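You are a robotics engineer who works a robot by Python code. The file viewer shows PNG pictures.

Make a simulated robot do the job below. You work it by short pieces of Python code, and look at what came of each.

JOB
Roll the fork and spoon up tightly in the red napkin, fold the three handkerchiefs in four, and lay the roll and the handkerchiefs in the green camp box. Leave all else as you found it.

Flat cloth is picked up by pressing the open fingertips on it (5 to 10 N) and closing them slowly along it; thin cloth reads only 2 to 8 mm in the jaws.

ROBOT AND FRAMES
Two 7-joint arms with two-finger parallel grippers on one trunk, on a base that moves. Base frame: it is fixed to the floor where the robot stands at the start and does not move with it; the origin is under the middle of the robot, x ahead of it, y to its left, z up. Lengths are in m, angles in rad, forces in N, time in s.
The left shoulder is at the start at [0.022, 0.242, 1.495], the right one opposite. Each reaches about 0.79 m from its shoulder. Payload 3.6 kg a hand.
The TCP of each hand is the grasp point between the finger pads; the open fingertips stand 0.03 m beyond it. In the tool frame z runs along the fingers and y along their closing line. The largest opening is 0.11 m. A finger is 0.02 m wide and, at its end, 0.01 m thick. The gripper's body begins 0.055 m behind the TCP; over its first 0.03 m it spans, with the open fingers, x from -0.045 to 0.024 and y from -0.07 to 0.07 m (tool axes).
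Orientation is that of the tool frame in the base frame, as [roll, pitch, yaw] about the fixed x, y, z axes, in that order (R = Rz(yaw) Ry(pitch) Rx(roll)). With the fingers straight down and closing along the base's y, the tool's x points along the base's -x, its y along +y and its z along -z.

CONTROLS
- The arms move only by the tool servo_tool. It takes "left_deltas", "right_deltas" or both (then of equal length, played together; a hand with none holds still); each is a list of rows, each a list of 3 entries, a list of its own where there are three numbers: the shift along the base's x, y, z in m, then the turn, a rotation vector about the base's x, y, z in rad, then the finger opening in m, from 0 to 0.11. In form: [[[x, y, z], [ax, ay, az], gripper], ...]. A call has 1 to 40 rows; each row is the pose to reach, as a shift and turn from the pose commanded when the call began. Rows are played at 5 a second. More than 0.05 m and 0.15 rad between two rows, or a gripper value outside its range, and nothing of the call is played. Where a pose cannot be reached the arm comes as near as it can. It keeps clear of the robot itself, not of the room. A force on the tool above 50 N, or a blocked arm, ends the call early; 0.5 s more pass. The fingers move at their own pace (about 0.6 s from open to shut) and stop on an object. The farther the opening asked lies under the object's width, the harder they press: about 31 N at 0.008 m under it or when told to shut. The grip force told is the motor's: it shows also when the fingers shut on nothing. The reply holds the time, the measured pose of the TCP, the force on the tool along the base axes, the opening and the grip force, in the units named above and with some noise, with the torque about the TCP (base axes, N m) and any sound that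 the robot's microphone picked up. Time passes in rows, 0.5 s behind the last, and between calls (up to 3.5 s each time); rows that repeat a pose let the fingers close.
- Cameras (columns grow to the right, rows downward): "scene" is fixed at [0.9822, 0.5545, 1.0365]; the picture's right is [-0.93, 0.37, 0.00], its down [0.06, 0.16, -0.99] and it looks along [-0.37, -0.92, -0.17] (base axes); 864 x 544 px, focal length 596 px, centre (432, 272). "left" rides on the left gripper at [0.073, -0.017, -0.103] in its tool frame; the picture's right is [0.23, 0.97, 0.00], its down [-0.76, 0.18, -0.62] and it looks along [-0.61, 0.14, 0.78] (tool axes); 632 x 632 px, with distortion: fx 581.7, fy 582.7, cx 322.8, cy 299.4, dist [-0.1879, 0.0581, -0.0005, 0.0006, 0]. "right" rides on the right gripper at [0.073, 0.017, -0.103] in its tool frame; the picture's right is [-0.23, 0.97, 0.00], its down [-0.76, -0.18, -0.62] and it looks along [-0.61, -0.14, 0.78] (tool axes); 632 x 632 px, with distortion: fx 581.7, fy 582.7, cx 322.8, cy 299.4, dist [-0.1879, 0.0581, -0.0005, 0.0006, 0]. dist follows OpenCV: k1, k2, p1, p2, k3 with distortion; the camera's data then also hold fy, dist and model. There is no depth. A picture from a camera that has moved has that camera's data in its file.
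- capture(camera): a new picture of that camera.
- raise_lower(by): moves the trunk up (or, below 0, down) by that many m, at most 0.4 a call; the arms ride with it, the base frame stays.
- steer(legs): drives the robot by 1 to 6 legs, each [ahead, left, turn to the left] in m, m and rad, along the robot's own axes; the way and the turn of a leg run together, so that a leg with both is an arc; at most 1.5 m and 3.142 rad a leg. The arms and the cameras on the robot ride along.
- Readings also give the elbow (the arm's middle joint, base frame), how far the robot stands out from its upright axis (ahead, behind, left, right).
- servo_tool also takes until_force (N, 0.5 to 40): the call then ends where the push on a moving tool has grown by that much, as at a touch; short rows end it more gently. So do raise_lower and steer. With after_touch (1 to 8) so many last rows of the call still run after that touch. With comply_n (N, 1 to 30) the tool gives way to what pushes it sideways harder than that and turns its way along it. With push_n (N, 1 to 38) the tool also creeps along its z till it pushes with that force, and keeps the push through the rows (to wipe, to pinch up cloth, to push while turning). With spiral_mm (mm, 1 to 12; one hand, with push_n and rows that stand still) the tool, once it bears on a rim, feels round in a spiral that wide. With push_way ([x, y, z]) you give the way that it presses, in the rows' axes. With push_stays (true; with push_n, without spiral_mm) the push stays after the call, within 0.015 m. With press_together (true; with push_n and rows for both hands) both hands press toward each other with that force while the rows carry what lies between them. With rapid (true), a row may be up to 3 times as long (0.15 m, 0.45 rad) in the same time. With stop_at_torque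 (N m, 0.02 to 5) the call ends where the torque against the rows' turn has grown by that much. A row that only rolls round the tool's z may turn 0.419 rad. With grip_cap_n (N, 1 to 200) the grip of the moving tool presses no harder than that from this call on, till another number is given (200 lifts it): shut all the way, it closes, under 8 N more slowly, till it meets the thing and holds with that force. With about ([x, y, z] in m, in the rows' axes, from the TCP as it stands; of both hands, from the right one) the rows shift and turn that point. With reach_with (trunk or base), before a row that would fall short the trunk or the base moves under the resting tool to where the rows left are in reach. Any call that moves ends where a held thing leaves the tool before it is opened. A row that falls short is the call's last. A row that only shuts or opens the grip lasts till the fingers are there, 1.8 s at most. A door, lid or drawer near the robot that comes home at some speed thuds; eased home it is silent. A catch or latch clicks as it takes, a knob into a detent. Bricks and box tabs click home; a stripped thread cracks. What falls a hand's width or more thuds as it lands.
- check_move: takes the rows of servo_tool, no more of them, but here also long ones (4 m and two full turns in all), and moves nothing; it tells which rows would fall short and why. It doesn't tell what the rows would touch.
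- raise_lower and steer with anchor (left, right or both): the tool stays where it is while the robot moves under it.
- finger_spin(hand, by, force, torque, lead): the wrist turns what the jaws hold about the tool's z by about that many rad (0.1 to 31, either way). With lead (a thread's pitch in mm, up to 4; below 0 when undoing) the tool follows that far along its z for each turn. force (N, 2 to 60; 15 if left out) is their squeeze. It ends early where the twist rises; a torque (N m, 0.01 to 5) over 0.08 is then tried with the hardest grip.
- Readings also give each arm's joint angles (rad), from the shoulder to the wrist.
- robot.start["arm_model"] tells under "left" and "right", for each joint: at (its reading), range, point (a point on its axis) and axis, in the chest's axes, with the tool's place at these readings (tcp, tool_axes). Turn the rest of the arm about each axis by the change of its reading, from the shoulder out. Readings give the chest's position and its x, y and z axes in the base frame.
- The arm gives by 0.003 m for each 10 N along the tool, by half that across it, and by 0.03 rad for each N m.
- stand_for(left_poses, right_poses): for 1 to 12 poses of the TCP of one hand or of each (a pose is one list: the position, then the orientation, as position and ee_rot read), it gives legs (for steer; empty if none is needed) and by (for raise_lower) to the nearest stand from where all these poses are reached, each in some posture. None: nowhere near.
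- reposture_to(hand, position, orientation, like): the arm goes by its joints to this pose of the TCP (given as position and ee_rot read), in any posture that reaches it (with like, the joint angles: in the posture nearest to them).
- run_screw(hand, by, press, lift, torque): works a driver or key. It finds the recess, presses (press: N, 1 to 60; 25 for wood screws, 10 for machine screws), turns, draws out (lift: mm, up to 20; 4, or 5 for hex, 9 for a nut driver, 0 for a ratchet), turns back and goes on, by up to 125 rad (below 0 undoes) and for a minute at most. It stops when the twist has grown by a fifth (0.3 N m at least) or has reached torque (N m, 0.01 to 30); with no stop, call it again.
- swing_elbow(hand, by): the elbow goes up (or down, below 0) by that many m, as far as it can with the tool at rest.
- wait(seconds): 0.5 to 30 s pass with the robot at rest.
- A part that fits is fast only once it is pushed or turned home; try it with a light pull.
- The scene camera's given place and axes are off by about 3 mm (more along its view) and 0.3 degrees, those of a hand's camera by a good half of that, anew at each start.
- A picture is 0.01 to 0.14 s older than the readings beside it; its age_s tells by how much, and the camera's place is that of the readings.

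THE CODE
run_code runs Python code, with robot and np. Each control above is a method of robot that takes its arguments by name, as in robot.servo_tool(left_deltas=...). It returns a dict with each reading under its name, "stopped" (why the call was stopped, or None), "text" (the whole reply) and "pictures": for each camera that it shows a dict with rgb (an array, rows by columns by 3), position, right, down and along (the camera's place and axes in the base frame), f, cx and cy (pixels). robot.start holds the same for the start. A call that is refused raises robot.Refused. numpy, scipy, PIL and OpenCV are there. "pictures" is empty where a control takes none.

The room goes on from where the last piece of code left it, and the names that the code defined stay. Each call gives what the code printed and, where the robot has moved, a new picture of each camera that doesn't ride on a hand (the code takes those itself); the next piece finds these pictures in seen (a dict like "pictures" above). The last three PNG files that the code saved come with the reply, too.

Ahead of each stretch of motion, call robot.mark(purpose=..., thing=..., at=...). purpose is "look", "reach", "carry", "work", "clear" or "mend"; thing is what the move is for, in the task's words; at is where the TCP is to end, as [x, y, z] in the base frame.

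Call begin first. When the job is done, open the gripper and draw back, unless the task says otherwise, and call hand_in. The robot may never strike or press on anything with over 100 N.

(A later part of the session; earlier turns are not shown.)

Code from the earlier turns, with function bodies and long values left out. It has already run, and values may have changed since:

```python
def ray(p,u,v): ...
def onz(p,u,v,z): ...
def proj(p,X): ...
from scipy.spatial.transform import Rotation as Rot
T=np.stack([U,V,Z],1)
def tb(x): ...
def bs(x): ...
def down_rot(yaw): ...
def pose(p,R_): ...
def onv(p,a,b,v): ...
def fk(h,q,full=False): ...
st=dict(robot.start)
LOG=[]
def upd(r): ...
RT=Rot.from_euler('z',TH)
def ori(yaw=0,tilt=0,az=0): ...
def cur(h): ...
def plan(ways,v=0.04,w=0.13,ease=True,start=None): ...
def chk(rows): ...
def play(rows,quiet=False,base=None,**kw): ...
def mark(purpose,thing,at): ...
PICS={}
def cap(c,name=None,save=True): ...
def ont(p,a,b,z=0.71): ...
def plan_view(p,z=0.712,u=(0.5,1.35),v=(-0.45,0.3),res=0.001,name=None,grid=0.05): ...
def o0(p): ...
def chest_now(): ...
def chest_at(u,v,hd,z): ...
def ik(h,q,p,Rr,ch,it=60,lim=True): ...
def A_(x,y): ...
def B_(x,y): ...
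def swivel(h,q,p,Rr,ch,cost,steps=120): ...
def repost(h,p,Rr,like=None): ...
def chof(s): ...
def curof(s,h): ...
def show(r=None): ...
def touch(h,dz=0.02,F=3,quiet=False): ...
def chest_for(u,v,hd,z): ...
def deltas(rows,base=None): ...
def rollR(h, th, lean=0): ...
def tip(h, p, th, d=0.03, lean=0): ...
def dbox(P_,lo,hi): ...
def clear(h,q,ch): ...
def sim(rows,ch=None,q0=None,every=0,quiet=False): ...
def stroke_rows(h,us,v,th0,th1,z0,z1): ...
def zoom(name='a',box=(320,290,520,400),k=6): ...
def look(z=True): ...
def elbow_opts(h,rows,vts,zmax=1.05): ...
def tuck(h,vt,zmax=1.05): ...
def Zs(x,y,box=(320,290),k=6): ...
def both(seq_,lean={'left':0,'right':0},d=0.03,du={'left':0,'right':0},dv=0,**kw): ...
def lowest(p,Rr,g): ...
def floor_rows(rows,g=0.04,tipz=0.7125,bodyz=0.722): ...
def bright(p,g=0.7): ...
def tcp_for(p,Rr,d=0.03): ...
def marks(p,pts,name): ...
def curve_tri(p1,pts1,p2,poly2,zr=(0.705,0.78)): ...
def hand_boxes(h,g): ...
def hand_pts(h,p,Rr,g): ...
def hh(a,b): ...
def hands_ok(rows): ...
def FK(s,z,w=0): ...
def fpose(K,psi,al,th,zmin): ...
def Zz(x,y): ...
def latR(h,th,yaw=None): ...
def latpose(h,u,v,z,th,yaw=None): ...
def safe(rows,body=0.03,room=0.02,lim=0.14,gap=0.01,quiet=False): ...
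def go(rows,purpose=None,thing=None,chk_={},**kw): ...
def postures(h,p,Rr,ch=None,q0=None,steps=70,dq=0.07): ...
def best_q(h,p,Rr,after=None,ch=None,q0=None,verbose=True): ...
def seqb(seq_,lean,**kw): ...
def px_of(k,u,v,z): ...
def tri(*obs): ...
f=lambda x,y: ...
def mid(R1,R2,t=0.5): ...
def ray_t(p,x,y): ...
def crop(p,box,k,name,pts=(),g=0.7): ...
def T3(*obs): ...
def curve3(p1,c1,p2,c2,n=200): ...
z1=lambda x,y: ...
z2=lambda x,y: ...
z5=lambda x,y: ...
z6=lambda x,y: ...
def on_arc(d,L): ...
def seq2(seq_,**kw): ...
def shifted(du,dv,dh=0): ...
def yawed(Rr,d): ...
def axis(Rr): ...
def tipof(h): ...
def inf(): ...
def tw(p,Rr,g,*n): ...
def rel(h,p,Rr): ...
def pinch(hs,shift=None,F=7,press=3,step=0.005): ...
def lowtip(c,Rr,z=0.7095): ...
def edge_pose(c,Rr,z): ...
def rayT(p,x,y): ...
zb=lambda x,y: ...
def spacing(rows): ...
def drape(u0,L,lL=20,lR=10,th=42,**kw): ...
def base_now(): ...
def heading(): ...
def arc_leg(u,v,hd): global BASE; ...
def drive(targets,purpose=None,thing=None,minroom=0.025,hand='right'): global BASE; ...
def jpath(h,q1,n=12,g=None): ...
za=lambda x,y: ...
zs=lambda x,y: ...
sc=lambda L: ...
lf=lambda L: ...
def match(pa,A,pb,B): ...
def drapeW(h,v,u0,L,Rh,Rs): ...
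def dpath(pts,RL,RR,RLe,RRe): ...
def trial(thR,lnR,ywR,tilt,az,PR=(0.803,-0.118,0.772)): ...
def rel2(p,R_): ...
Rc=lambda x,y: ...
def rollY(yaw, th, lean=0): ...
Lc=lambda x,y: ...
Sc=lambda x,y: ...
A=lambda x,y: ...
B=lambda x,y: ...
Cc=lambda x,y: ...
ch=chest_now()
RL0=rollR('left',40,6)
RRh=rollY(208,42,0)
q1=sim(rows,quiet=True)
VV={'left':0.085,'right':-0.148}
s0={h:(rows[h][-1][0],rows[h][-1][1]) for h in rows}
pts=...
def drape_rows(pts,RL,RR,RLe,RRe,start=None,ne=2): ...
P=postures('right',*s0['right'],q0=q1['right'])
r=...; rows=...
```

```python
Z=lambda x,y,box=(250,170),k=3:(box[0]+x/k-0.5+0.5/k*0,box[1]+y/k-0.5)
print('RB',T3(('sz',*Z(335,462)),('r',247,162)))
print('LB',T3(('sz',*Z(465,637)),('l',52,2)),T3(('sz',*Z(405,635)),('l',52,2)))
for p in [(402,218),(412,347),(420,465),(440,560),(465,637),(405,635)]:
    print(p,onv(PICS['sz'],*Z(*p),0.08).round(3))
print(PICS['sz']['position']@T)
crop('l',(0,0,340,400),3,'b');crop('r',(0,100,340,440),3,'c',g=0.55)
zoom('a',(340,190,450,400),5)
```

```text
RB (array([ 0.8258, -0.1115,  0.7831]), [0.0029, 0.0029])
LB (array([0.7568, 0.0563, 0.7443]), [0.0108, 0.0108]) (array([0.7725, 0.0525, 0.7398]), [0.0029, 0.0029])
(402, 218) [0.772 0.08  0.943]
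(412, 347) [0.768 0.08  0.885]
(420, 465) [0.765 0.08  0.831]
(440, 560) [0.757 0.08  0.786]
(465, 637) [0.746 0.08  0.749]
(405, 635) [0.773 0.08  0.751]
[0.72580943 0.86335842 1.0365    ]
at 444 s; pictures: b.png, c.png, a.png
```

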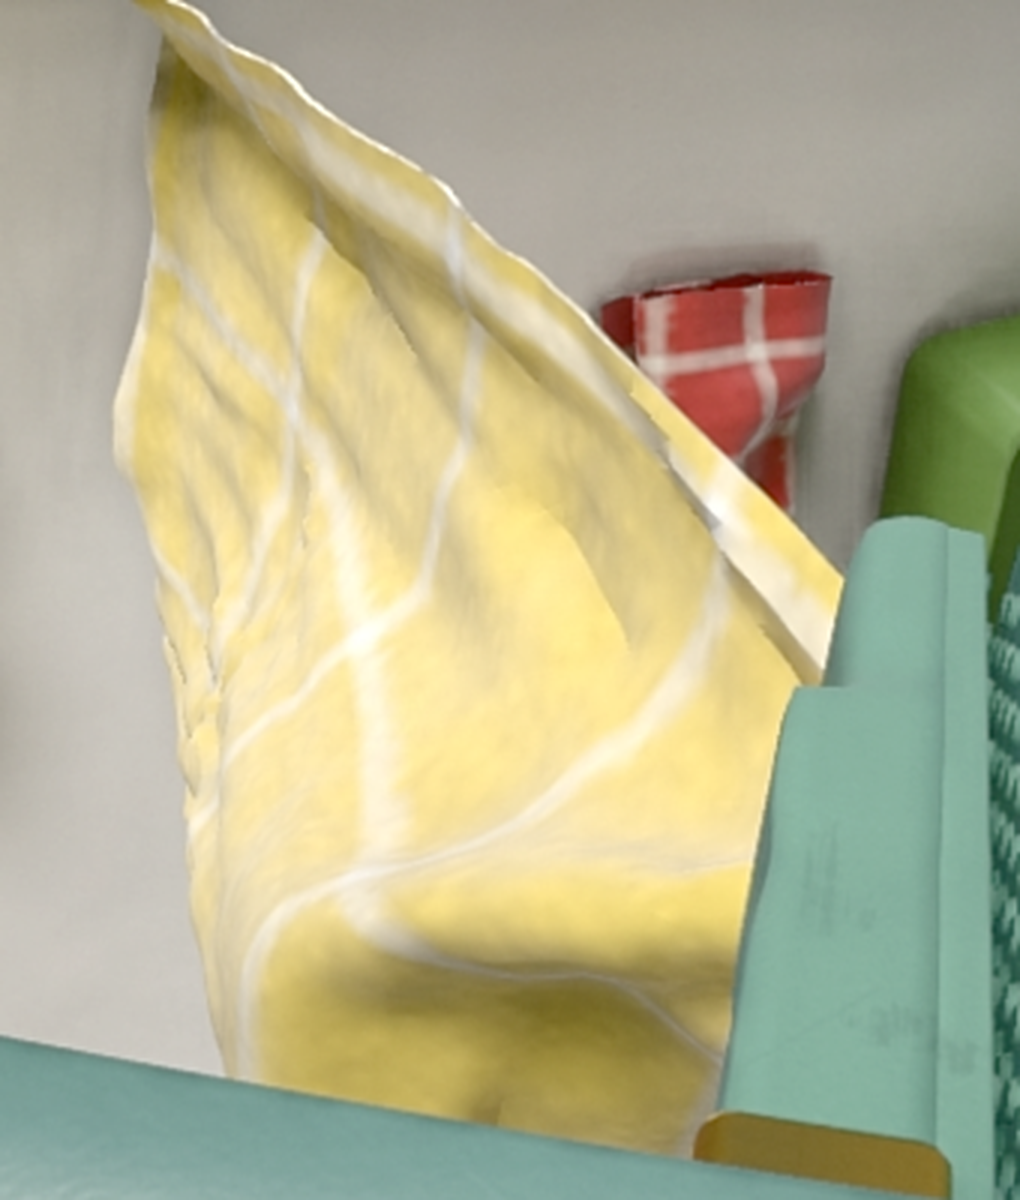

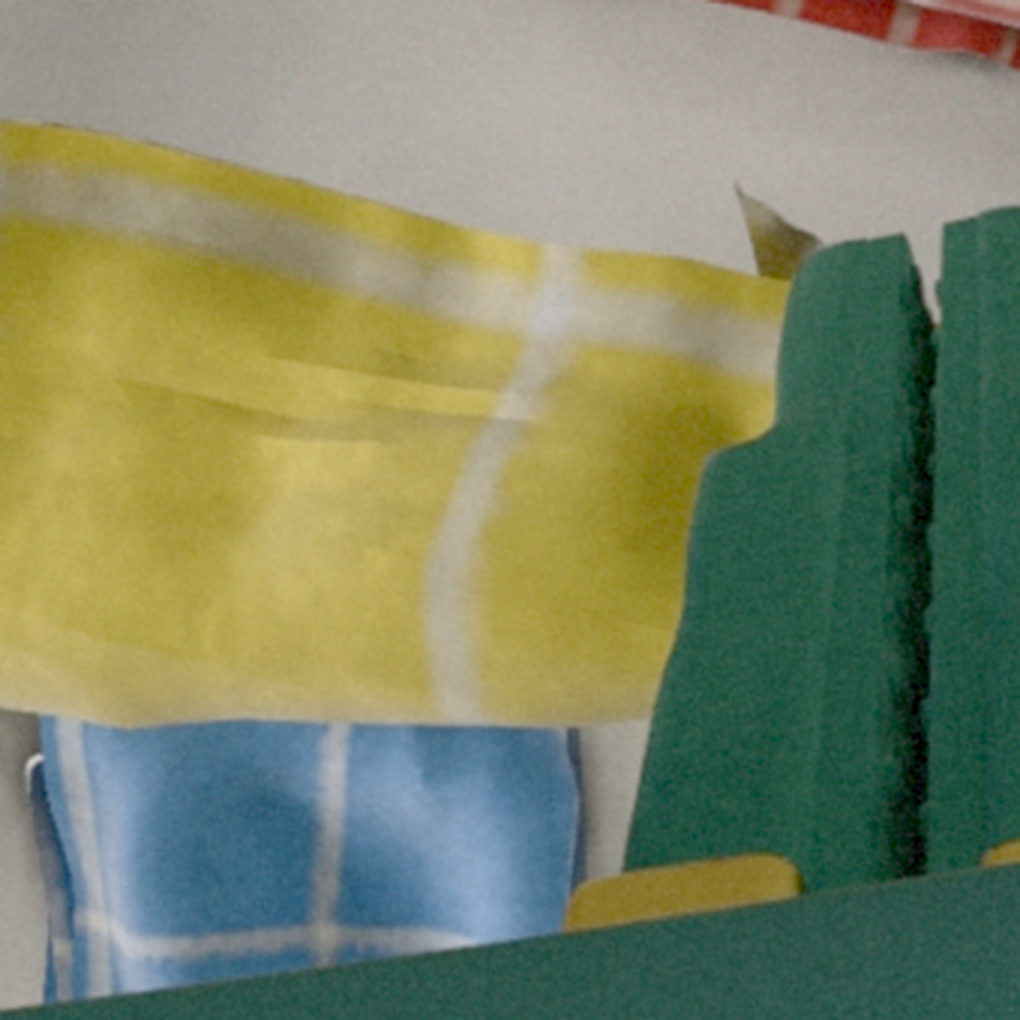

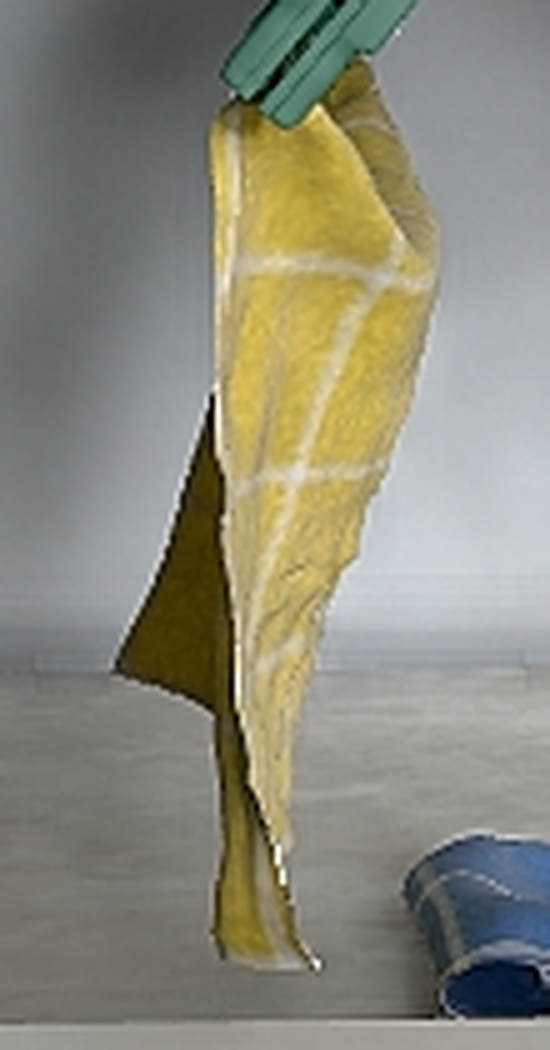

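```python
print(ont(PICS['r'],186.7,183,0.98),ont(PICS['r'],0,141,0.975),ont(PICS['r'],262,193,0.985))
for th,yaw in ((22,208),(25,215),(18,208),(28,208)):
    Rr=rollY(yaw,th,0)
    rows=plan({'left':[tw((0.745,0.085,0.962),RL0,0,5)],'right':[tw((0.735,-0.143,0.962),Rr,0,5)]})
    print(th,yaw);safe(rows)
```

```text
[ 0.7629 -0.1006  0.98  ] [ 0.7647 -0.0477  0.975 ] [ 0.7635 -0.1203  0.985 ]
22 208
left q [ 0.84  0.41 -0.89  2.05  1.   -1.98  0.03] err 0.0001 elbow [0.475 0.336 1.007] room 0.150 body 0.166 limit 0.46
right q [ 0.56 -0.39 -0.05  1.98  0.73 -2.74 -2.53] err 0.0000 elbow [ 0.44  -0.133  0.969] room 0.128 body 0.024 limit 0.02
NOT SAFE right (np.float64(0.0), np.float64(0.128), np.float64(0.024), np.float64(0.02))
hands gap 0.108 (row 0), lowest body z 0.978, room 0.196
25 215
left q [ 0.84  0.41 -0.89  2.05  1.   -1.98  0.03] err 0.0001 elbow [0.475 0.336 1.007] room 0.150 body 0.166 limit 0.46
right q [ 0.53 -0.31 -0.12  2.02  0.78 -2.69 -2.6 ] err 0.0000 elbow [ 0.437 -0.155  0.958] room 0.123 body 0.033 limit 0.09
NOT SAFE right (np.float64(0.0), np.float64(0.123), np.float64(0.033), np.float64(0.09))
hands gap 0.108 (row 0), lowest body z 0.978, room 0.198
18 208
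left q [ 0.84  0.41 -0.89  2.05  1.   -1.98  0.03] err 0.0001 elbow [0.475 0.336 1.007] room 0.150 body 0.166 limit 0.46
right q [ 0.61 -0.4   0.01  1.93  0.81 -2.86 -2.45] err 0.0116 elbow [ 0.452 -0.129  0.978] room 0.132 body 0.027 limit 0.00
NOT SAFE right (np.float64(0.0116), np.float64(0.132), np.float64(0.027), np.float64(0.0))
hands gap 0.108 (row 0), lowest body z 0.978, room 0.196
28 208
left q [ 0.84  0.41 -0.89  2.05  1.   -1.98  0.03] err 0.0001 elbow [0.475 0.336 1.007] room 0.150 body 0.166 limit 0.46
right q [ 0.5  -0.28 -0.15  2.06  0.72 -2.59 -2.54] err 0.0000 elbow [ 0.429 -0.163  0.95 ] room 0.122 body 0.034 limit 0.13
NOT SAFE right (np.float64(0.0), np.float64(0.122), np.float64(0.034), np.float64(0.13))
hands gap 0.108 (row 0), lowest body z 0.978, room 0.196
at 444 s; pictures: none, as the robot has not moved
```

```python
print({k:v for k,v in st.items() if 'trunk' in k})
for L in LOG[-14:]:
    if 'right_position' in L:
        Rr=RT.inv()*Rot.from_euler('xyz',L['right_ee_rot']);M=Rr.as_matrix();Rl=RT.inv()*Rot.from_euler('xyz',L['left_ee_rot']);Ml=Rl.as_matrix()
        print(L['t'],'R',(np.array(L['right_position'])@T+0.03*M[:,2]).round(3),'z',M[:,2].round(2),'x',M[:,0].round(2),L['right_width'],'| L',(np.array(L['left_position'])@T+0.03*Ml[:,2]).round(3),'z',Ml[:,2].round(2),'x',Ml[:,0].round(2),L['left_width'])
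print([k for k in PICS][-30:])
crop('r',(240,150,380,300),7,'c',g=0.45)
```

```text
{'trunk travel left (down, up)': [-0.333, 0.43]}
403.6 R [ 0.831 -0.006  0.856] z [ 0.91  0.33 -0.24] x [-0.04 -0.51 -0.86] 0.0326 | L [ 0.801 -0.04   1.115] z [ 0.67 -0.09 -0.74] x [ 0.73 -0.1   0.67] 0.0019
404.8 R [ 0.836 -0.001  0.854] z [ 0.91  0.33 -0.24] x [-0.04 -0.51 -0.86] 0.0015 | L [ 0.801 -0.04   1.115] z [ 0.67 -0.09 -0.74] x [ 0.73 -0.1   0.67] 0.0019
410.0 R [ 0.8   -0.105  1.045] z [ 0.67 -0.26 -0.69] x [-0.44 -0.89 -0.09] 0.0015 | L [0.774 0.04  0.865] z [ 0.5 -0.5 -0.7] x [-0.29  0.67 -0.68] 0.0019
413.3 R [ 0.8   -0.105  1.045] z [ 0.67 -0.26 -0.69] x [-0.44 -0.89 -0.09] 0.0015 | L [0.722 0.035 0.876] z [ 0.7  -0.51 -0.5 ] x [-0.41  0.29 -0.87] 0.0298
418.4 R [ 0.8   -0.025  1.05 ] z [ 0.7   0.03 -0.71] x [0.67 0.3  0.68] 0.0015 | L [0.725 0.115 0.875] z [ 0.47 -0.67 -0.58] x [-0.33  0.47 -0.82] 0.0298
421.9 R [0.772 0.008 1.064] z [ 0.65  0.14 -0.74] x [0.08 0.96 0.25] 0.0015 | L [0.756 0.109 0.869] z [-0.11 -0.72 -0.69] x [ 0.1   0.68 -0.72] 0.0298
424.9 R [0.772 0.008 1.065] z [ 0.65  0.14 -0.74] x [0.08 0.96 0.25] 0.0015 | L [0.754 0.076 0.839] z [-0.1  -0.72 -0.69] x [ 0.1   0.68 -0.72] 0.0328
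426.3 R [0.772 0.009 1.065] z [ 0.65  0.14 -0.74] x [0.08 0.96 0.25] 0.0015 | L [0.751 0.036 0.824] z [-0.1  -0.72 -0.69] x [ 0.1   0.68 -0.72] 0.0298
427.6 R [0.772 0.008 1.065] z [ 0.65  0.14 -0.74] x [0.08 0.96 0.25] 0.0015 | L [0.753 0.027 0.819] z [-0.1  -0.72 -0.69] x [ 0.1   0.68 -0.72] 0.0015
429.4 R [0.772 0.008 1.065] z [ 0.65  0.14 -0.74] x [0.08 0.96 0.25] 0.0015 | L [0.757 0.086 0.896] z [ 0.25 -0.48 -0.84] x [ 0.16  0.88 -0.45] 0.0015
430.9 R [ 0.776 -0.087  1.009] z [ 0.67  0.01 -0.74] x [0.62 0.53 0.57] 0.0015 | L [0.757 0.086 0.896] z [ 0.25 -0.48 -0.84] x [ 0.16  0.88 -0.46] 0.0015
437.4 R [ 0.776 -0.087  1.008] z [ 0.67  0.01 -0.74] x [0.62 0.53 0.57] 0.0015 | L [0.757 0.086 0.896] z [ 0.25 -0.48 -0.84] x [ 0.16  0.88 -0.46] 0.0015
439.5 R [ 0.776 -0.087  1.009] z [ 0.67  0.02 -0.74] x [0.62 0.53 0.57] 0.0015 | L [0.759 0.086 0.984] z [ 0.64 -0.1  -0.76] x [ 0.07  0.99 -0.08] 0.0015
440.6 R [ 0.763 -0.135  0.986] z [ 0.67 -0.   -0.74] x [0.65 0.47 0.59] 0.0015 | L [0.76  0.086 0.984] z [ 0.64 -0.1  -0.76] x [ 0.07  0.99 -0.08] 0.0015
['y20s', 'y21l', 'y21s', 'y22l', 'y22s', 'y23l', 'y23s', 'y24l', 'y24r', 'y24s', 'tl', 'ts', 'y25r', 'y25s', 'y26r', 'y26s', 'y27r', 'y27s', 'y28r', 'y28s', 'y29r', 'y29s', 'y30l', 'y30s', 'y31l', 'y31s', 'y32l', 'y32s', 'y33l', 'y34l']
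at 444 s; pictures: c.png
```

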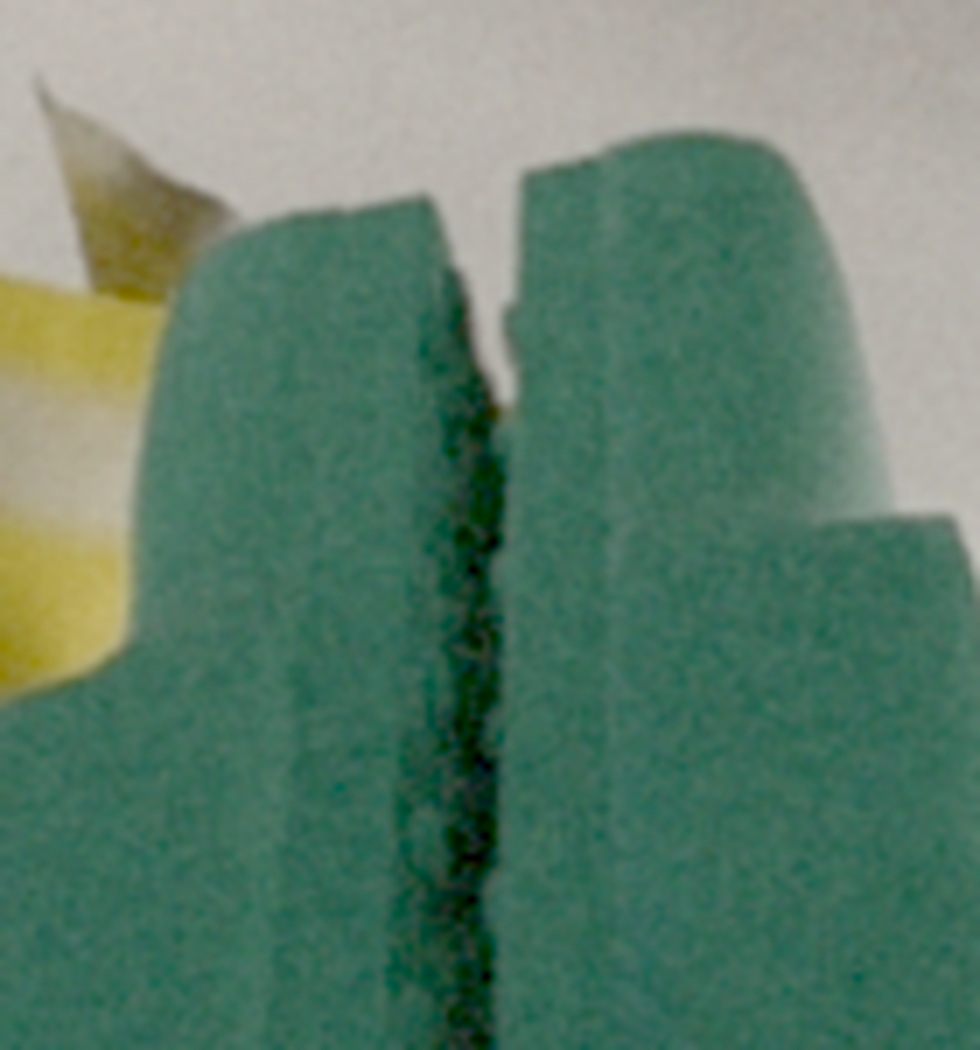

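```python
RL1=rollR('left',22,0);RL2=rollR('left',12,0);RR1=rollY(208,42,0);RR2=rollY(205,45,12)
vl,vr=0.087,-0.137
WL=[tw((0.905,vl,0.975),RL1,0,6),tw((0.898,vl,0.943),RL1,0,3),tw((0.850,vl,0.921),RL1,0,4),tw((0.778,vl,0.850),RL1,0,6)]
WR=[tw((0.850,vr,0.972),RR1,0,6),tw((0.845,vr,0.935),RR1,0,3),tw((0.820,vr,0.910),RR1,0,4),tw((0.765,vr,0.842),RR1,0,6)]
WL2=[tw((0.778,vl,0.820),RL1,0,3),tw((0.836,vl,0.764),RL2,0,5),tw((0.872,vl,0.727),RL2,0,3)]
WR2=[tw((0.770,vr,0.815),RR1,0,3),tw((0.833,vr,0.762),RR2,0,5),tw((0.870,vr,0.727),RR2,0,3)]
rows=plan({'left':WL+WL2,'right':WR+WR2});print(spacing(rows));sim(rows,every=3);hands_ok(rows);chk(rows)
```

```text
[0.222, 0.224, 0.226, 0.228, 0.23, 0.231, 0.231, 0.231, 0.23, 0.23, 0.228, 0.227, 0.226, 0.226, 0.225, 0.225, 0.225, 0.225, 0.225, 0.224, 0.224, 0.224, 0.223, 0.224, 0.224, 0.225, 0.224, 0.224, 0.224, 0.224]
    0 [ 0.98  0.32 -0.85  1.81  1.09 -1.97 -0.08] 0.0 [0.51  0.314 1.035] 0.174 0.163
    3 [ 1.22  0.12 -0.84  1.19  1.14 -1.83 -0.35] 0.0 [0.558 0.255 1.092] 0.231 0.145
    6 [ 1.32  0.02 -0.84  0.88  1.16 -1.8  -0.46] 0.0001 [0.571 0.223 1.122] 0.261 0.132
    9 [ 1.24  0.05 -0.86  0.97  1.13 -1.78 -0.43] 0.0002 [0.562 0.233 1.097] 0.236 0.135
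    12 [ 1.11  0.14 -0.87  1.24  1.16 -1.9  -0.27] 0.0 [0.543 0.259 1.063] 0.202 0.142
    15 [ 0.98  0.22 -0.9   1.46  1.14 -1.94 -0.16] 0.0 [0.516 0.28  1.029] 0.168 0.146
    18 [ 0.89  0.25 -0.94  1.53  1.07 -1.88 -0.14] 0.0 [0.495 0.291 1.008] 0.147 0.145
    21 [ 0.86  0.25 -0.97  1.47  0.99 -1.77 -0.19] 0.0002 [0.489 0.289 1.001] 0.14 0.143
    24 [ 0.94  0.14 -0.97  1.12  1.03 -1.63 -0.38] 0.0 [0.511 0.255 1.018] 0.157 0.131
    27 [ 1.15 -0.15 -0.96  0.32  1.03 -1.25 -0.81] 0.0001 [0.546 0.167 1.076] 0.179 0.097
left q [ 1.13 -0.14 -1.    0.32  1.   -1.18 -0.82] err 0.0296 elbow [0.543 0.171 1.068] room 0.140 body 0.086 limit 0.08
    0 [ 0.56 -0.04 -0.33  2.01  0.6  -2.18 -2.55] 0.0 [ 0.453 -0.229  0.948] 0.103 0.079
    3 [ 0.68  0.01 -0.34  1.8   0.59 -2.02 -2.59] 0.0 [ 0.486 -0.243  0.968] 0.089 0.099
    6 [ 0.69  0.04 -0.36  1.74  0.57 -1.92 -2.61] 0.0001 [ 0.487 -0.251  0.969] 0.081 0.104
    9 [ 0.62  0.08 -0.4   1.73  0.52 -1.81 -2.61] 0.0001 [ 0.471 -0.263  0.957] 0.069 0.104
    12 [ 0.54  0.1  -0.42  1.79  0.49 -1.79 -2.59] 0.0002 [ 0.45  -0.27   0.945] 0.063 0.101
    15 [ 0.42  0.14 -0.47  1.87  0.42 -1.73 -2.57] 0.0 [ 0.416 -0.283  0.929] 0.057 0.098
    18 [ 0.34  0.18 -0.51  1.87  0.35 -1.62 -2.54] 0.0 [ 0.391 -0.296  0.921] 0.057 0.099
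    21 [ 0.34  0.2  -0.54  1.79  0.3  -1.51 -2.54] 0.0002 [ 0.391 -0.302  0.922] 0.052 0.102
    24 [ 0.41  0.27 -0.57  1.6   0.35 -1.18 -2.63] 0.0 [ 0.41  -0.322  0.932] 0.025 0.119
    27 [ 0.52  0.27 -0.62  1.31  0.4  -0.86 -2.77] 0.0 [ 0.442 -0.32   0.947] 0.014 0.127
right q [ 0.62  0.22 -0.66  1.07  0.4  -0.7  -2.84] err 0.0002 elbow [ 0.466 -0.302  0.958] room 0.011 body 0.079 limit 0.16
hands gap 0.105 (row 21), lowest body z 0.751, room 0.058
30 rows: left hand would fall short: row 29, 30 (row 29: the arm is stretched; short by 0.016 m and 0.0 rad; the last pose is in reach with the trunk moved by -0.15 m; with reach_with the robot looks for a place from which the rows are in reach)
at 444 s; pictures: scene
```

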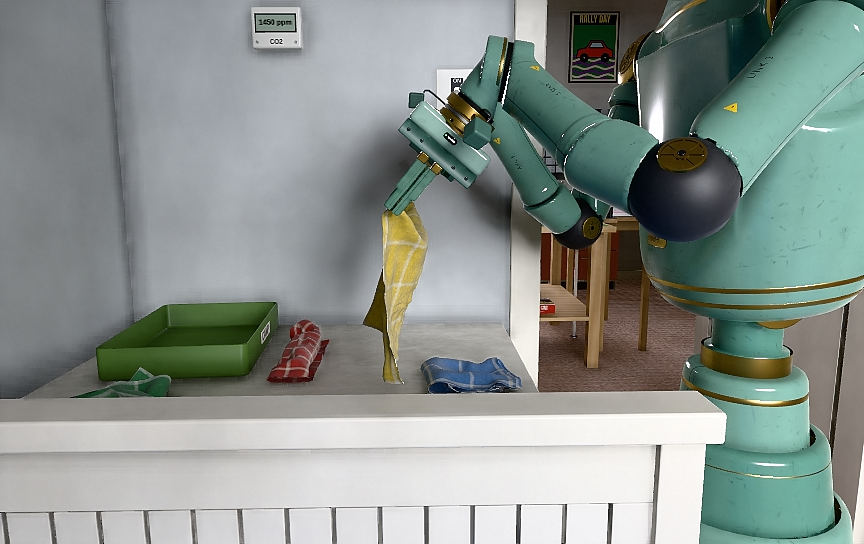

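```python
for tgt in [(0.32,-0.025,4),(0.30,-0.02,4),(0.28,-0.015,4),(0.30,-0.015,8)]:
    print('---',tgt);drive([tgt])
    for RRe in (rollY(205,45,12),rollY(200,38,8)):
        WR2=[tw((0.770,vr,0.815),RR1,0,3),tw((0.833,vr,0.762),RRe,0,5),tw((0.870,vr,0.727),RRe,0,3)]
        rows=plan({'left':WL+WL2,'right':WR+WR2},start=drive.s);sim(rows,ch=drive.ch)
```

```text
--- (0.32, -0.025, 4)
legs [[0.097, -0.01, 0.016]] arm room {'left': 0.16, 'right': 0.091} hand room 0.205 tips {'left': array([0.855, 0.09 , 0.984]), 'right': array([ 0.862, -0.13 ,  0.986])}
left q [ 0.89  0.11 -1.03  1.01  1.   -1.51 -0.44] err 0.0002 elbow [0.592 0.246 1.003] room 0.116 body 0.122 limit 0.52
right q [ 0.34  0.37 -0.68  1.53  0.24 -0.88 -2.56] err 0.0002 elbow [ 0.49  -0.353  0.932] room -0.038 body 0.069 limit 0.31
left q [ 0.89  0.11 -1.03  1.01  1.   -1.51 -0.44] err 0.0002 elbow [0.592 0.246 1.003] room 0.116 body 0.122 limit 0.52
right q [ 0.35  0.28 -0.59  1.53  0.36 -1.11 -2.52] err 0.0002 elbow [ 0.495 -0.326  0.927] room -0.006 body 0.069 limit 0.31
--- (0.3, -0.02, 4)
legs [[0.077, -0.004, 0.016]] arm room {'left': 0.16, 'right': 0.105} hand room 0.205 tips {'left': array([0.835, 0.095, 0.984]), 'right': array([ 0.842, -0.125,  0.986])}
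left q [ 0.94  0.04 -1.03  0.85  1.   -1.44 -0.52] err 0.0002 elbow [0.586 0.23  1.016] room 0.120 body 0.115 limit 0.44
right q [ 0.38  0.35 -0.66  1.46  0.28 -0.85 -2.63] err 0.0002 elbow [ 0.481 -0.341  0.934] room -0.025 body 0.072 limit 0.34
left q [ 0.94  0.04 -1.03  0.85  1.   -1.44 -0.52] err 0.0002 elbow [0.586 0.23  1.016] room 0.120 body 0.115 limit 0.44
right q [ 0.39  0.26 -0.57  1.45  0.39 -1.09 -2.58] err 0.0002 elbow [ 0.488 -0.315  0.93 ] room 0.005 body 0.072 limit 0.34
--- (0.28, -0.015, 4)
legs [[0.057, 0.002, 0.016]] arm room {'left': 0.16, 'right': 0.112} hand room 0.205 tips {'left': array([0.815, 0.1  , 0.984]), 'right': array([ 0.822, -0.12 ,  0.986])}
left q [ 1.02 -0.05 -1.02  0.62  1.   -1.34 -0.63] err 0.0002 elbow [0.579 0.207 1.036] room 0.124 body 0.104 limit 0.35
right q [ 0.42  0.33 -0.63  1.39  0.33 -0.82 -2.7 ] err 0.0002 elbow [ 0.474 -0.328  0.937] room -0.012 body 0.074 limit 0.30
left q [ 1.02 -0.05 -1.02  0.62  1.   -1.34 -0.63] err 0.0002 elbow [0.579 0.207 1.036] room 0.124 body 0.104 limit 0.35
right q [ 0.44  0.24 -0.54  1.37  0.41 -1.05 -2.64] err 0.0002 elbow [ 0.483 -0.303  0.935] room 0.016 body 0.074 limit 0.35
--- (0.3, -0.015, 8)
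legs [[0.077, -0.001, 0.086]] arm room {'left': 0.16, 'right': 0.108} hand room 0.201 tips {'left': array([0.825, 0.137, 0.984]), 'right': array([ 0.848, -0.082,  0.986])}
left q [ 1.   -0.1  -1.06  0.65  0.99 -1.36 -0.61] err 0.0002 elbow [0.581 0.211 1.033] room 0.121 body 0.094 limit 0.30
right q [ 0.29  0.4  -0.57  1.53  0.28 -0.86 -2.62] err 0.0002 elbow [ 0.482 -0.342  0.933] room -0.027 body 0.072 limit 0.30
left q [ 1.   -0.1  -1.06  0.65  0.99 -1.36 -0.61] err 0.0002 elbow [0.581 0.211 1.033] room 0.121 body 0.094 limit 0.30
right q [ 0.32  0.31 -0.48  1.53  0.39 -1.1  -2.58] err 0.0002 elbow [ 0.489 -0.316  0.927] room 0.004 body 0.072 limit 0.30
at 444 s; pictures: none, as the robot has not moved
```

```python
for tgt in [(0.28,-0.02,3),(0.30,-0.02,3)]:
    print('---',tgt);drive([tgt])
    for a in ((205,30,0),(205,24,0),(195,28,0),(205,28,-6)):
        RRe=rollY(*a);RRm=mid(RR1,RRe,0.6)
        WR=[tw((0.850,vr,0.972),RR1,0,6),tw((0.845,vr,0.935),RR1,0,3),tw((0.820,vr,0.910),RR1,0,4),tw((0.765,vr,0.842),RRm,0,6)]
        WR2=[tw((0.770,vr,0.815),RRe,0,3),tw((0.833,vr,0.762),RRe,0,5),tw((0.870,vr,0.727),RRe,0,3)]
        rows=plan({'left':WL+WL2,'right':WR+WR2},start=drive.s);q=sim(rows,ch=drive.ch,quiet=True);print(a,inf(),q['right'].round(2))
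```

```text
--- (0.28, -0.02, 3)
legs [[0.057, -0.002, -0.001]] arm room {'left': 0.16, 'right': 0.109} hand room 0.205 tips {'left': array([0.817, 0.086, 0.984]), 'right': array([ 0.82 , -0.135,  0.986])}
(205, 30, 0) {'left': [0.0002, 0.124, 0.111, 0.4], 'right': [0.0002, 0.052, 0.073, 0.35]} [ 0.54  0.11 -0.54  1.26  0.4  -1.33 -2.63]
(205, 24, 0) {'left': [0.0002, 0.124, 0.111, 0.4], 'right': [0.0002, 0.061, 0.07, 0.33]} [ 0.59  0.07 -0.48  1.19  0.49 -1.44 -2.67]
(195, 28, 0) {'left': [0.0002, 0.124, 0.111, 0.4], 'right': [0.0002, 0.061, 0.064, 0.35]} [ 0.54  0.07 -0.46  1.24  0.4  -1.37 -2.51]
(205, 28, -6) {'left': [0.0002, 0.124, 0.111, 0.4], 'right': [0.0002, 0.061, 0.067, 0.35]} [ 0.59  0.06 -0.56  1.19  0.34 -1.43 -2.53]
--- (0.3, -0.02, 3)
legs [[0.077, -0.003, -0.001]] arm room {'left': 0.16, 'right': 0.104} hand room 0.205 tips {'left': array([0.837, 0.086, 0.984]), 'right': array([ 0.84 , -0.135,  0.986])}
(205, 30, 0) {'left': [0.0002, 0.12, 0.119, 0.47], 'right': [0.0002, 0.048, 0.071, 0.34]} [ 0.48  0.13 -0.54  1.36  0.4  -1.37 -2.6 ]
(205, 24, 0) {'left': [0.0002, 0.12, 0.119, 0.47], 'right': [0.0002, 0.059, 0.065, 0.34]} [ 0.53  0.09 -0.48  1.29  0.49 -1.49 -2.64]
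(195, 28, 0) {'left': [0.0002, 0.12, 0.119, 0.47], 'right': [0.0002, 0.059, 0.06, 0.34]} [ 0.47  0.08 -0.46  1.34  0.39 -1.41 -2.48]
(205, 28, -6) {'left': [0.0002, 0.12, 0.119, 0.47], 'right': [0.0002, 0.059, 0.063, 0.34]} [ 0.52  0.08 -0.56  1.29  0.34 -1.48 -2.51]
at 444 s; pictures: none, as the robot has not moved
```

```python
r=drive([(0.30,-0.02,3.1)],'carry','yellow handkerchief: over the free strip of the table')
if r is not None and not r['stopped']:
    RRe=rollY(205,28,0);RRm=mid(RR1,RRe,0.6)
    WL=[tw((0.905,vl,0.968),RL1,0,5),tw((0.895,vl,0.940),RL1,0,3),tw((0.850,vl,0.918),RL1,0,4)]
    WR=[tw((0.848,vr,0.966),RR1,0,5),tw((0.842,vr,0.930),RR1,0,3),tw((0.815,vr,0.905),RR1,0,4)]
    rows=plan({'left':WL,'right':WR});print(spacing(rows))
    r=go(rows,'work','yellow handkerchief: lay the lower half on the table')
    look();zoom('a',(230,200,520,410),4)
```

```text
legs [[0.077, -0.003, 0.0]] arm room {'left': 0.16, 'right': 0.104} hand room 0.205 tips {'left': array([0.836, 0.087, 0.984]), 'right': array([ 0.84 , -0.134,  0.986])}
l [0.8174 0.0898 1.0065] z [ 0.64 -0.1  -0.76] x [ 0.06  0.99 -0.08] w 0.0015 g 31.2 F [ 0.3 -0.1 -0.1] elb [0.566 0.331 1.018] q [ 0.9   0.38 -0.86  2.01  1.07 -2.02  0.02]
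r [ 0.8203 -0.1339  1.0073] z [ 0.67  0.   -0.74] x [0.65 0.47 0.59] w 0.0015 g 31.0 F [ 0.7  0.8 -0.4] elb [ 0.513 -0.222  0.939] q [ 0.5  -0.06 -0.34  2.1   0.6  -2.25 -2.54]
t 445.8 base [ 0.298 -0.022] 3.0 chest [ 0.342 -0.018  1.22 ] cx [ 0.991  0.052 -0.12 ]
[0.222, 0.225, 0.228, 0.23, 0.231, 0.231, 0.231, 0.23, 0.23, 0.229, 0.228, 0.227]
left q [ 0.97  0.26 -0.89  1.65  1.28 -2.14  0.02] err 0.0002 elbow [0.589 0.294 1.028] room 0.167 body 0.148 limit 0.57
right q [ 0.32  0.11 -0.45  2.1   0.46 -1.93 -2.52] err 0.0002 elbow [ 0.464 -0.276  0.918] room 0.056 body 0.072 limit 0.35
hands gap 0.106 (row 0), lowest body z 0.930, room 0.179
  >> left joints allow a turn about the tool's z of: [3.142, -3.316]
  >> right joints allow a turn about the tool's z of: [0.698, -2.094]
l [0.8384 0.0871 0.9454] z [ 0.37 -0.   -0.93] x [0. 1. 0.] w 0.0015 g 30.4 F [0.2 0.3 0.3] elb [0.589 0.296 1.029] q [ 0.97  0.26 -0.9   1.65  1.28 -2.14  0.03]
r [ 0.7943 -0.1369  0.9272] z [ 0.67  0.   -0.74] x [0.65 0.47 0.59] w 0.0015 g 31.2 F [ 0.5  1.  -0.6] elb [ 0.463 -0.277  0.917] q [ 0.32  0.11 -0.45  2.1   0.46 -1.93 -2.52]
t 448.7 base [ 0.298 -0.022] 3.0 chest [ 0.342 -0.018  1.22 ] cx [ 0.991  0.052 -0.12 ]
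at 450 s; pictures: scene, l.png, r.png, a.png
```

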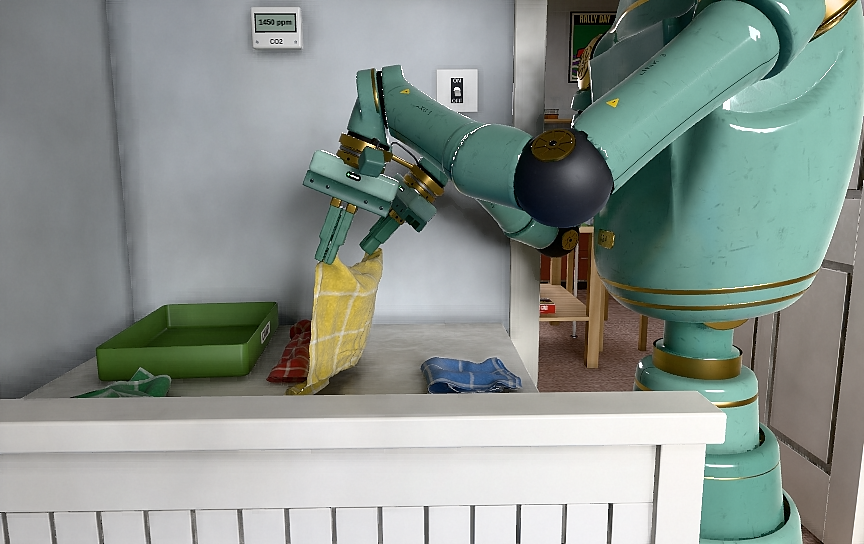

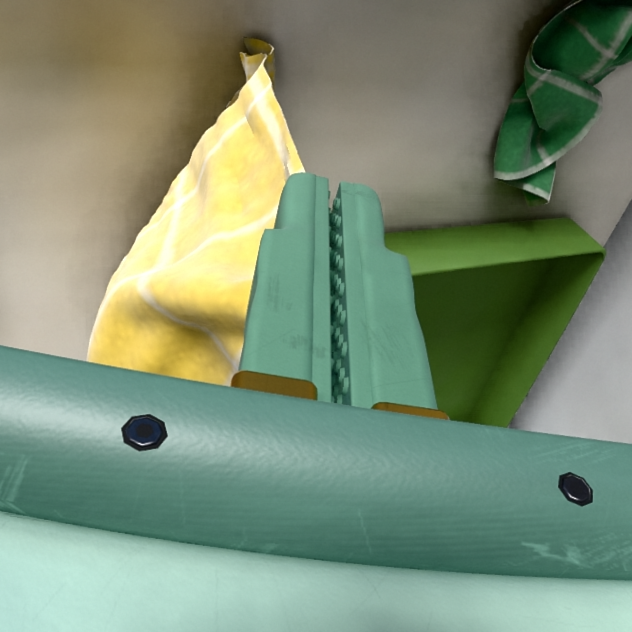

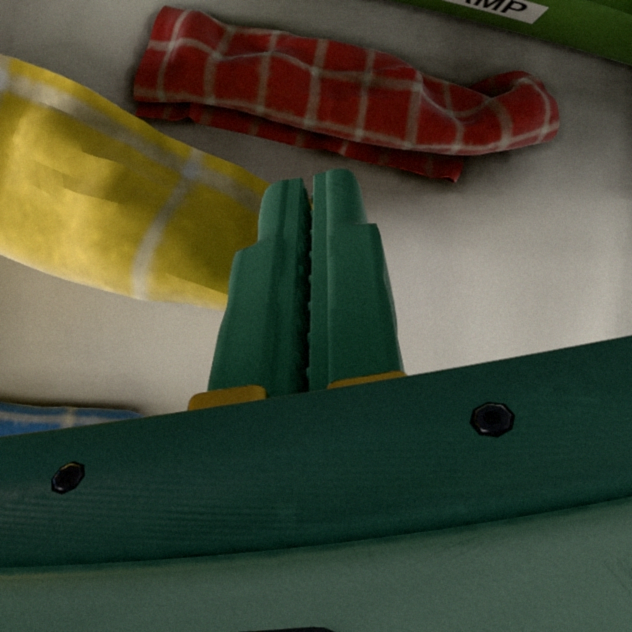

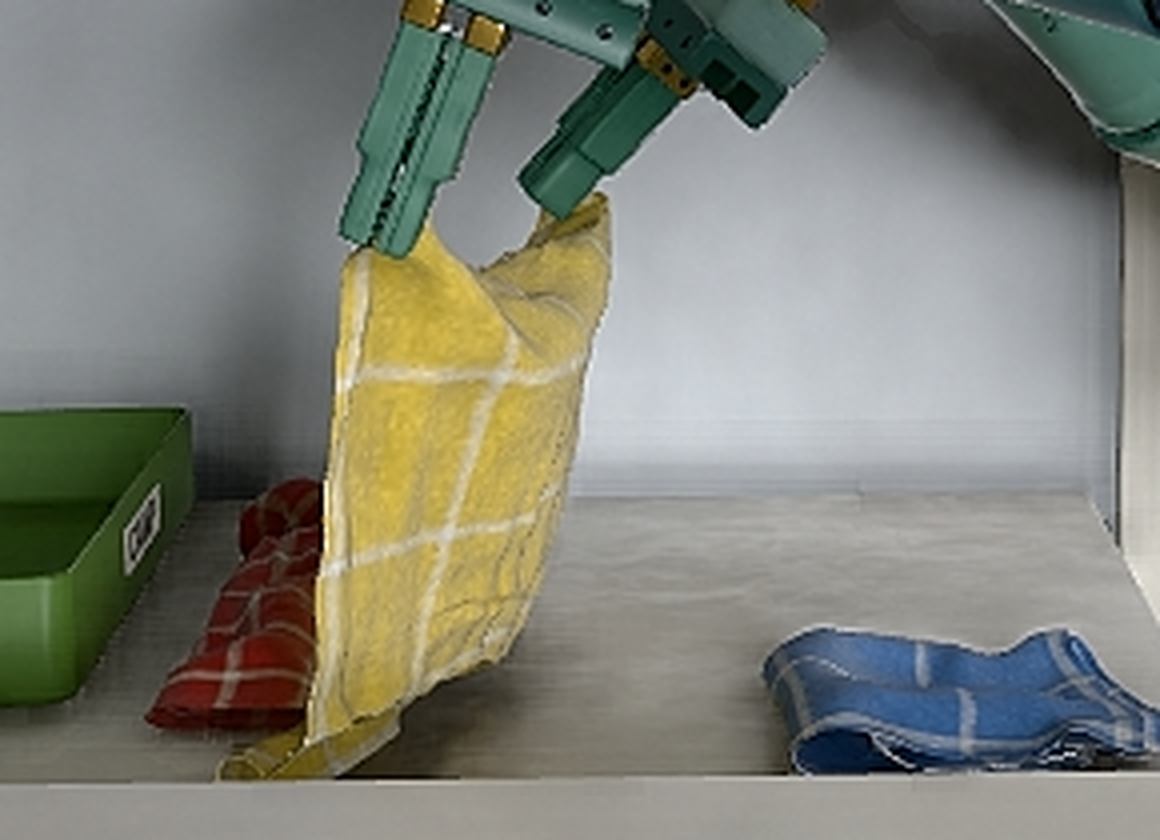

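```python
crop('l',(200,10,320,130),8,'b',g=0.8);zoom('a',(270,345,380,405),10)
plan_view(PICS['l'],0.712,(0.75,1.0),(-0.1,0.2),0.0004,'c');
```

```text
at 451 s; pictures: b.png, a.png, c.png
```

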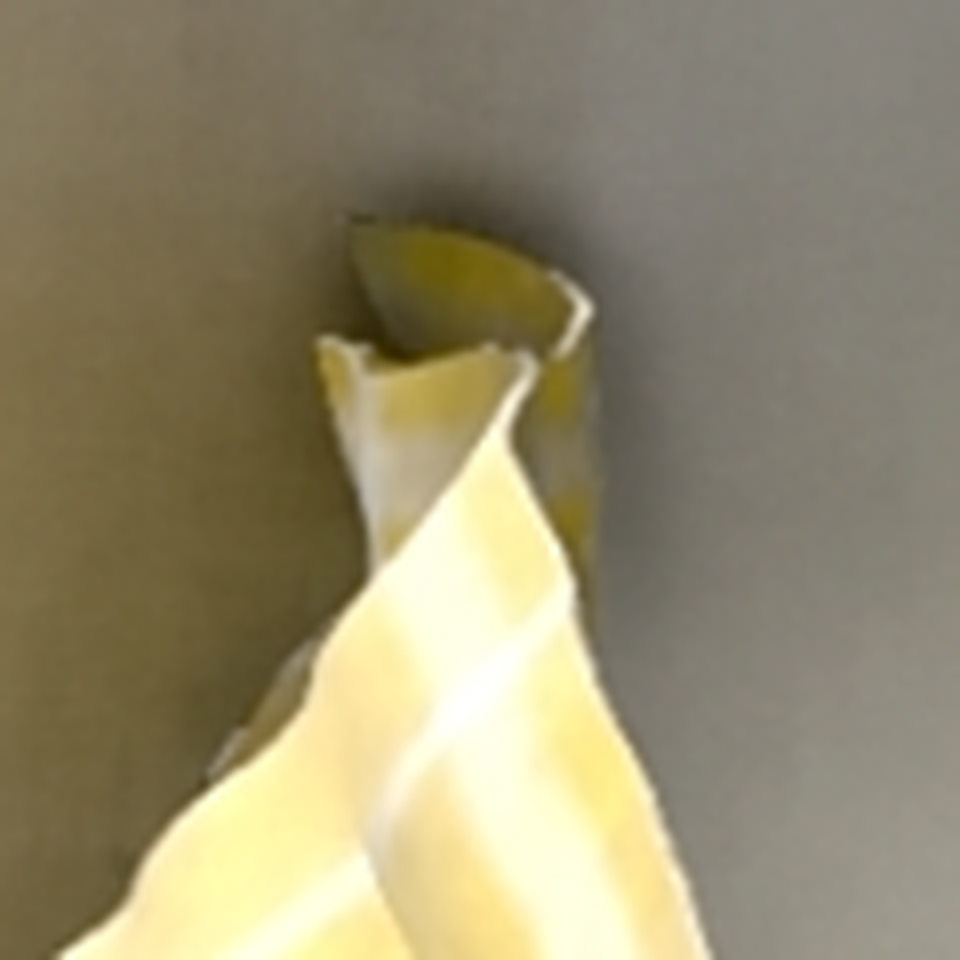

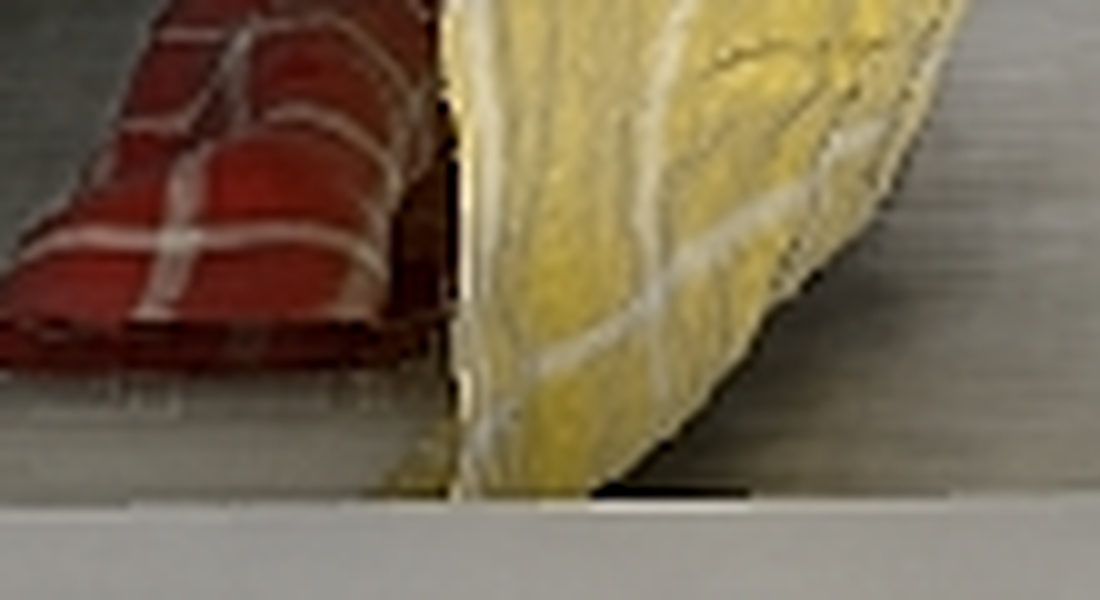

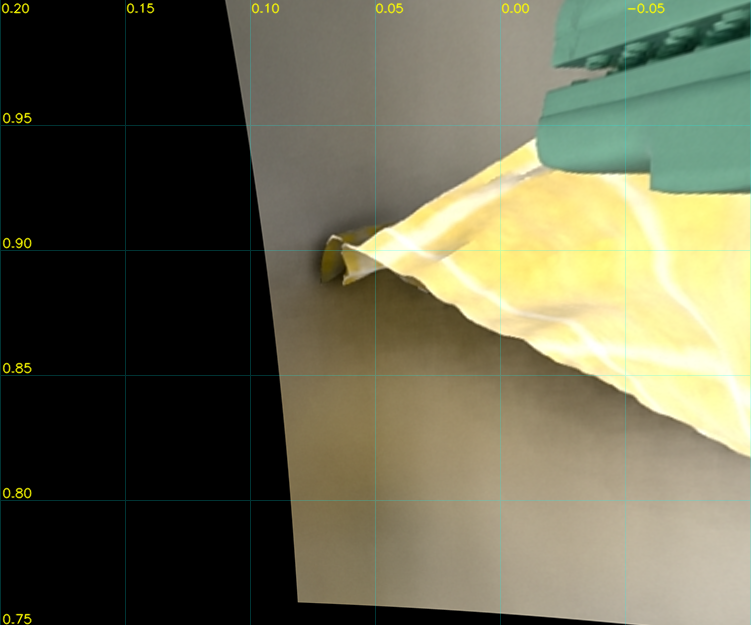

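```python
look(False);crop('l',(160,0,360,200),5,'b',g=0.8);zoom('a',(250,300,420,410),6)
plan_view(PICS['l'],0.712,(0.75,1.0),(-0.1,0.2),0.0004,'c');
```

```text
at 451 s; pictures: b.png, a.png, c.png
```

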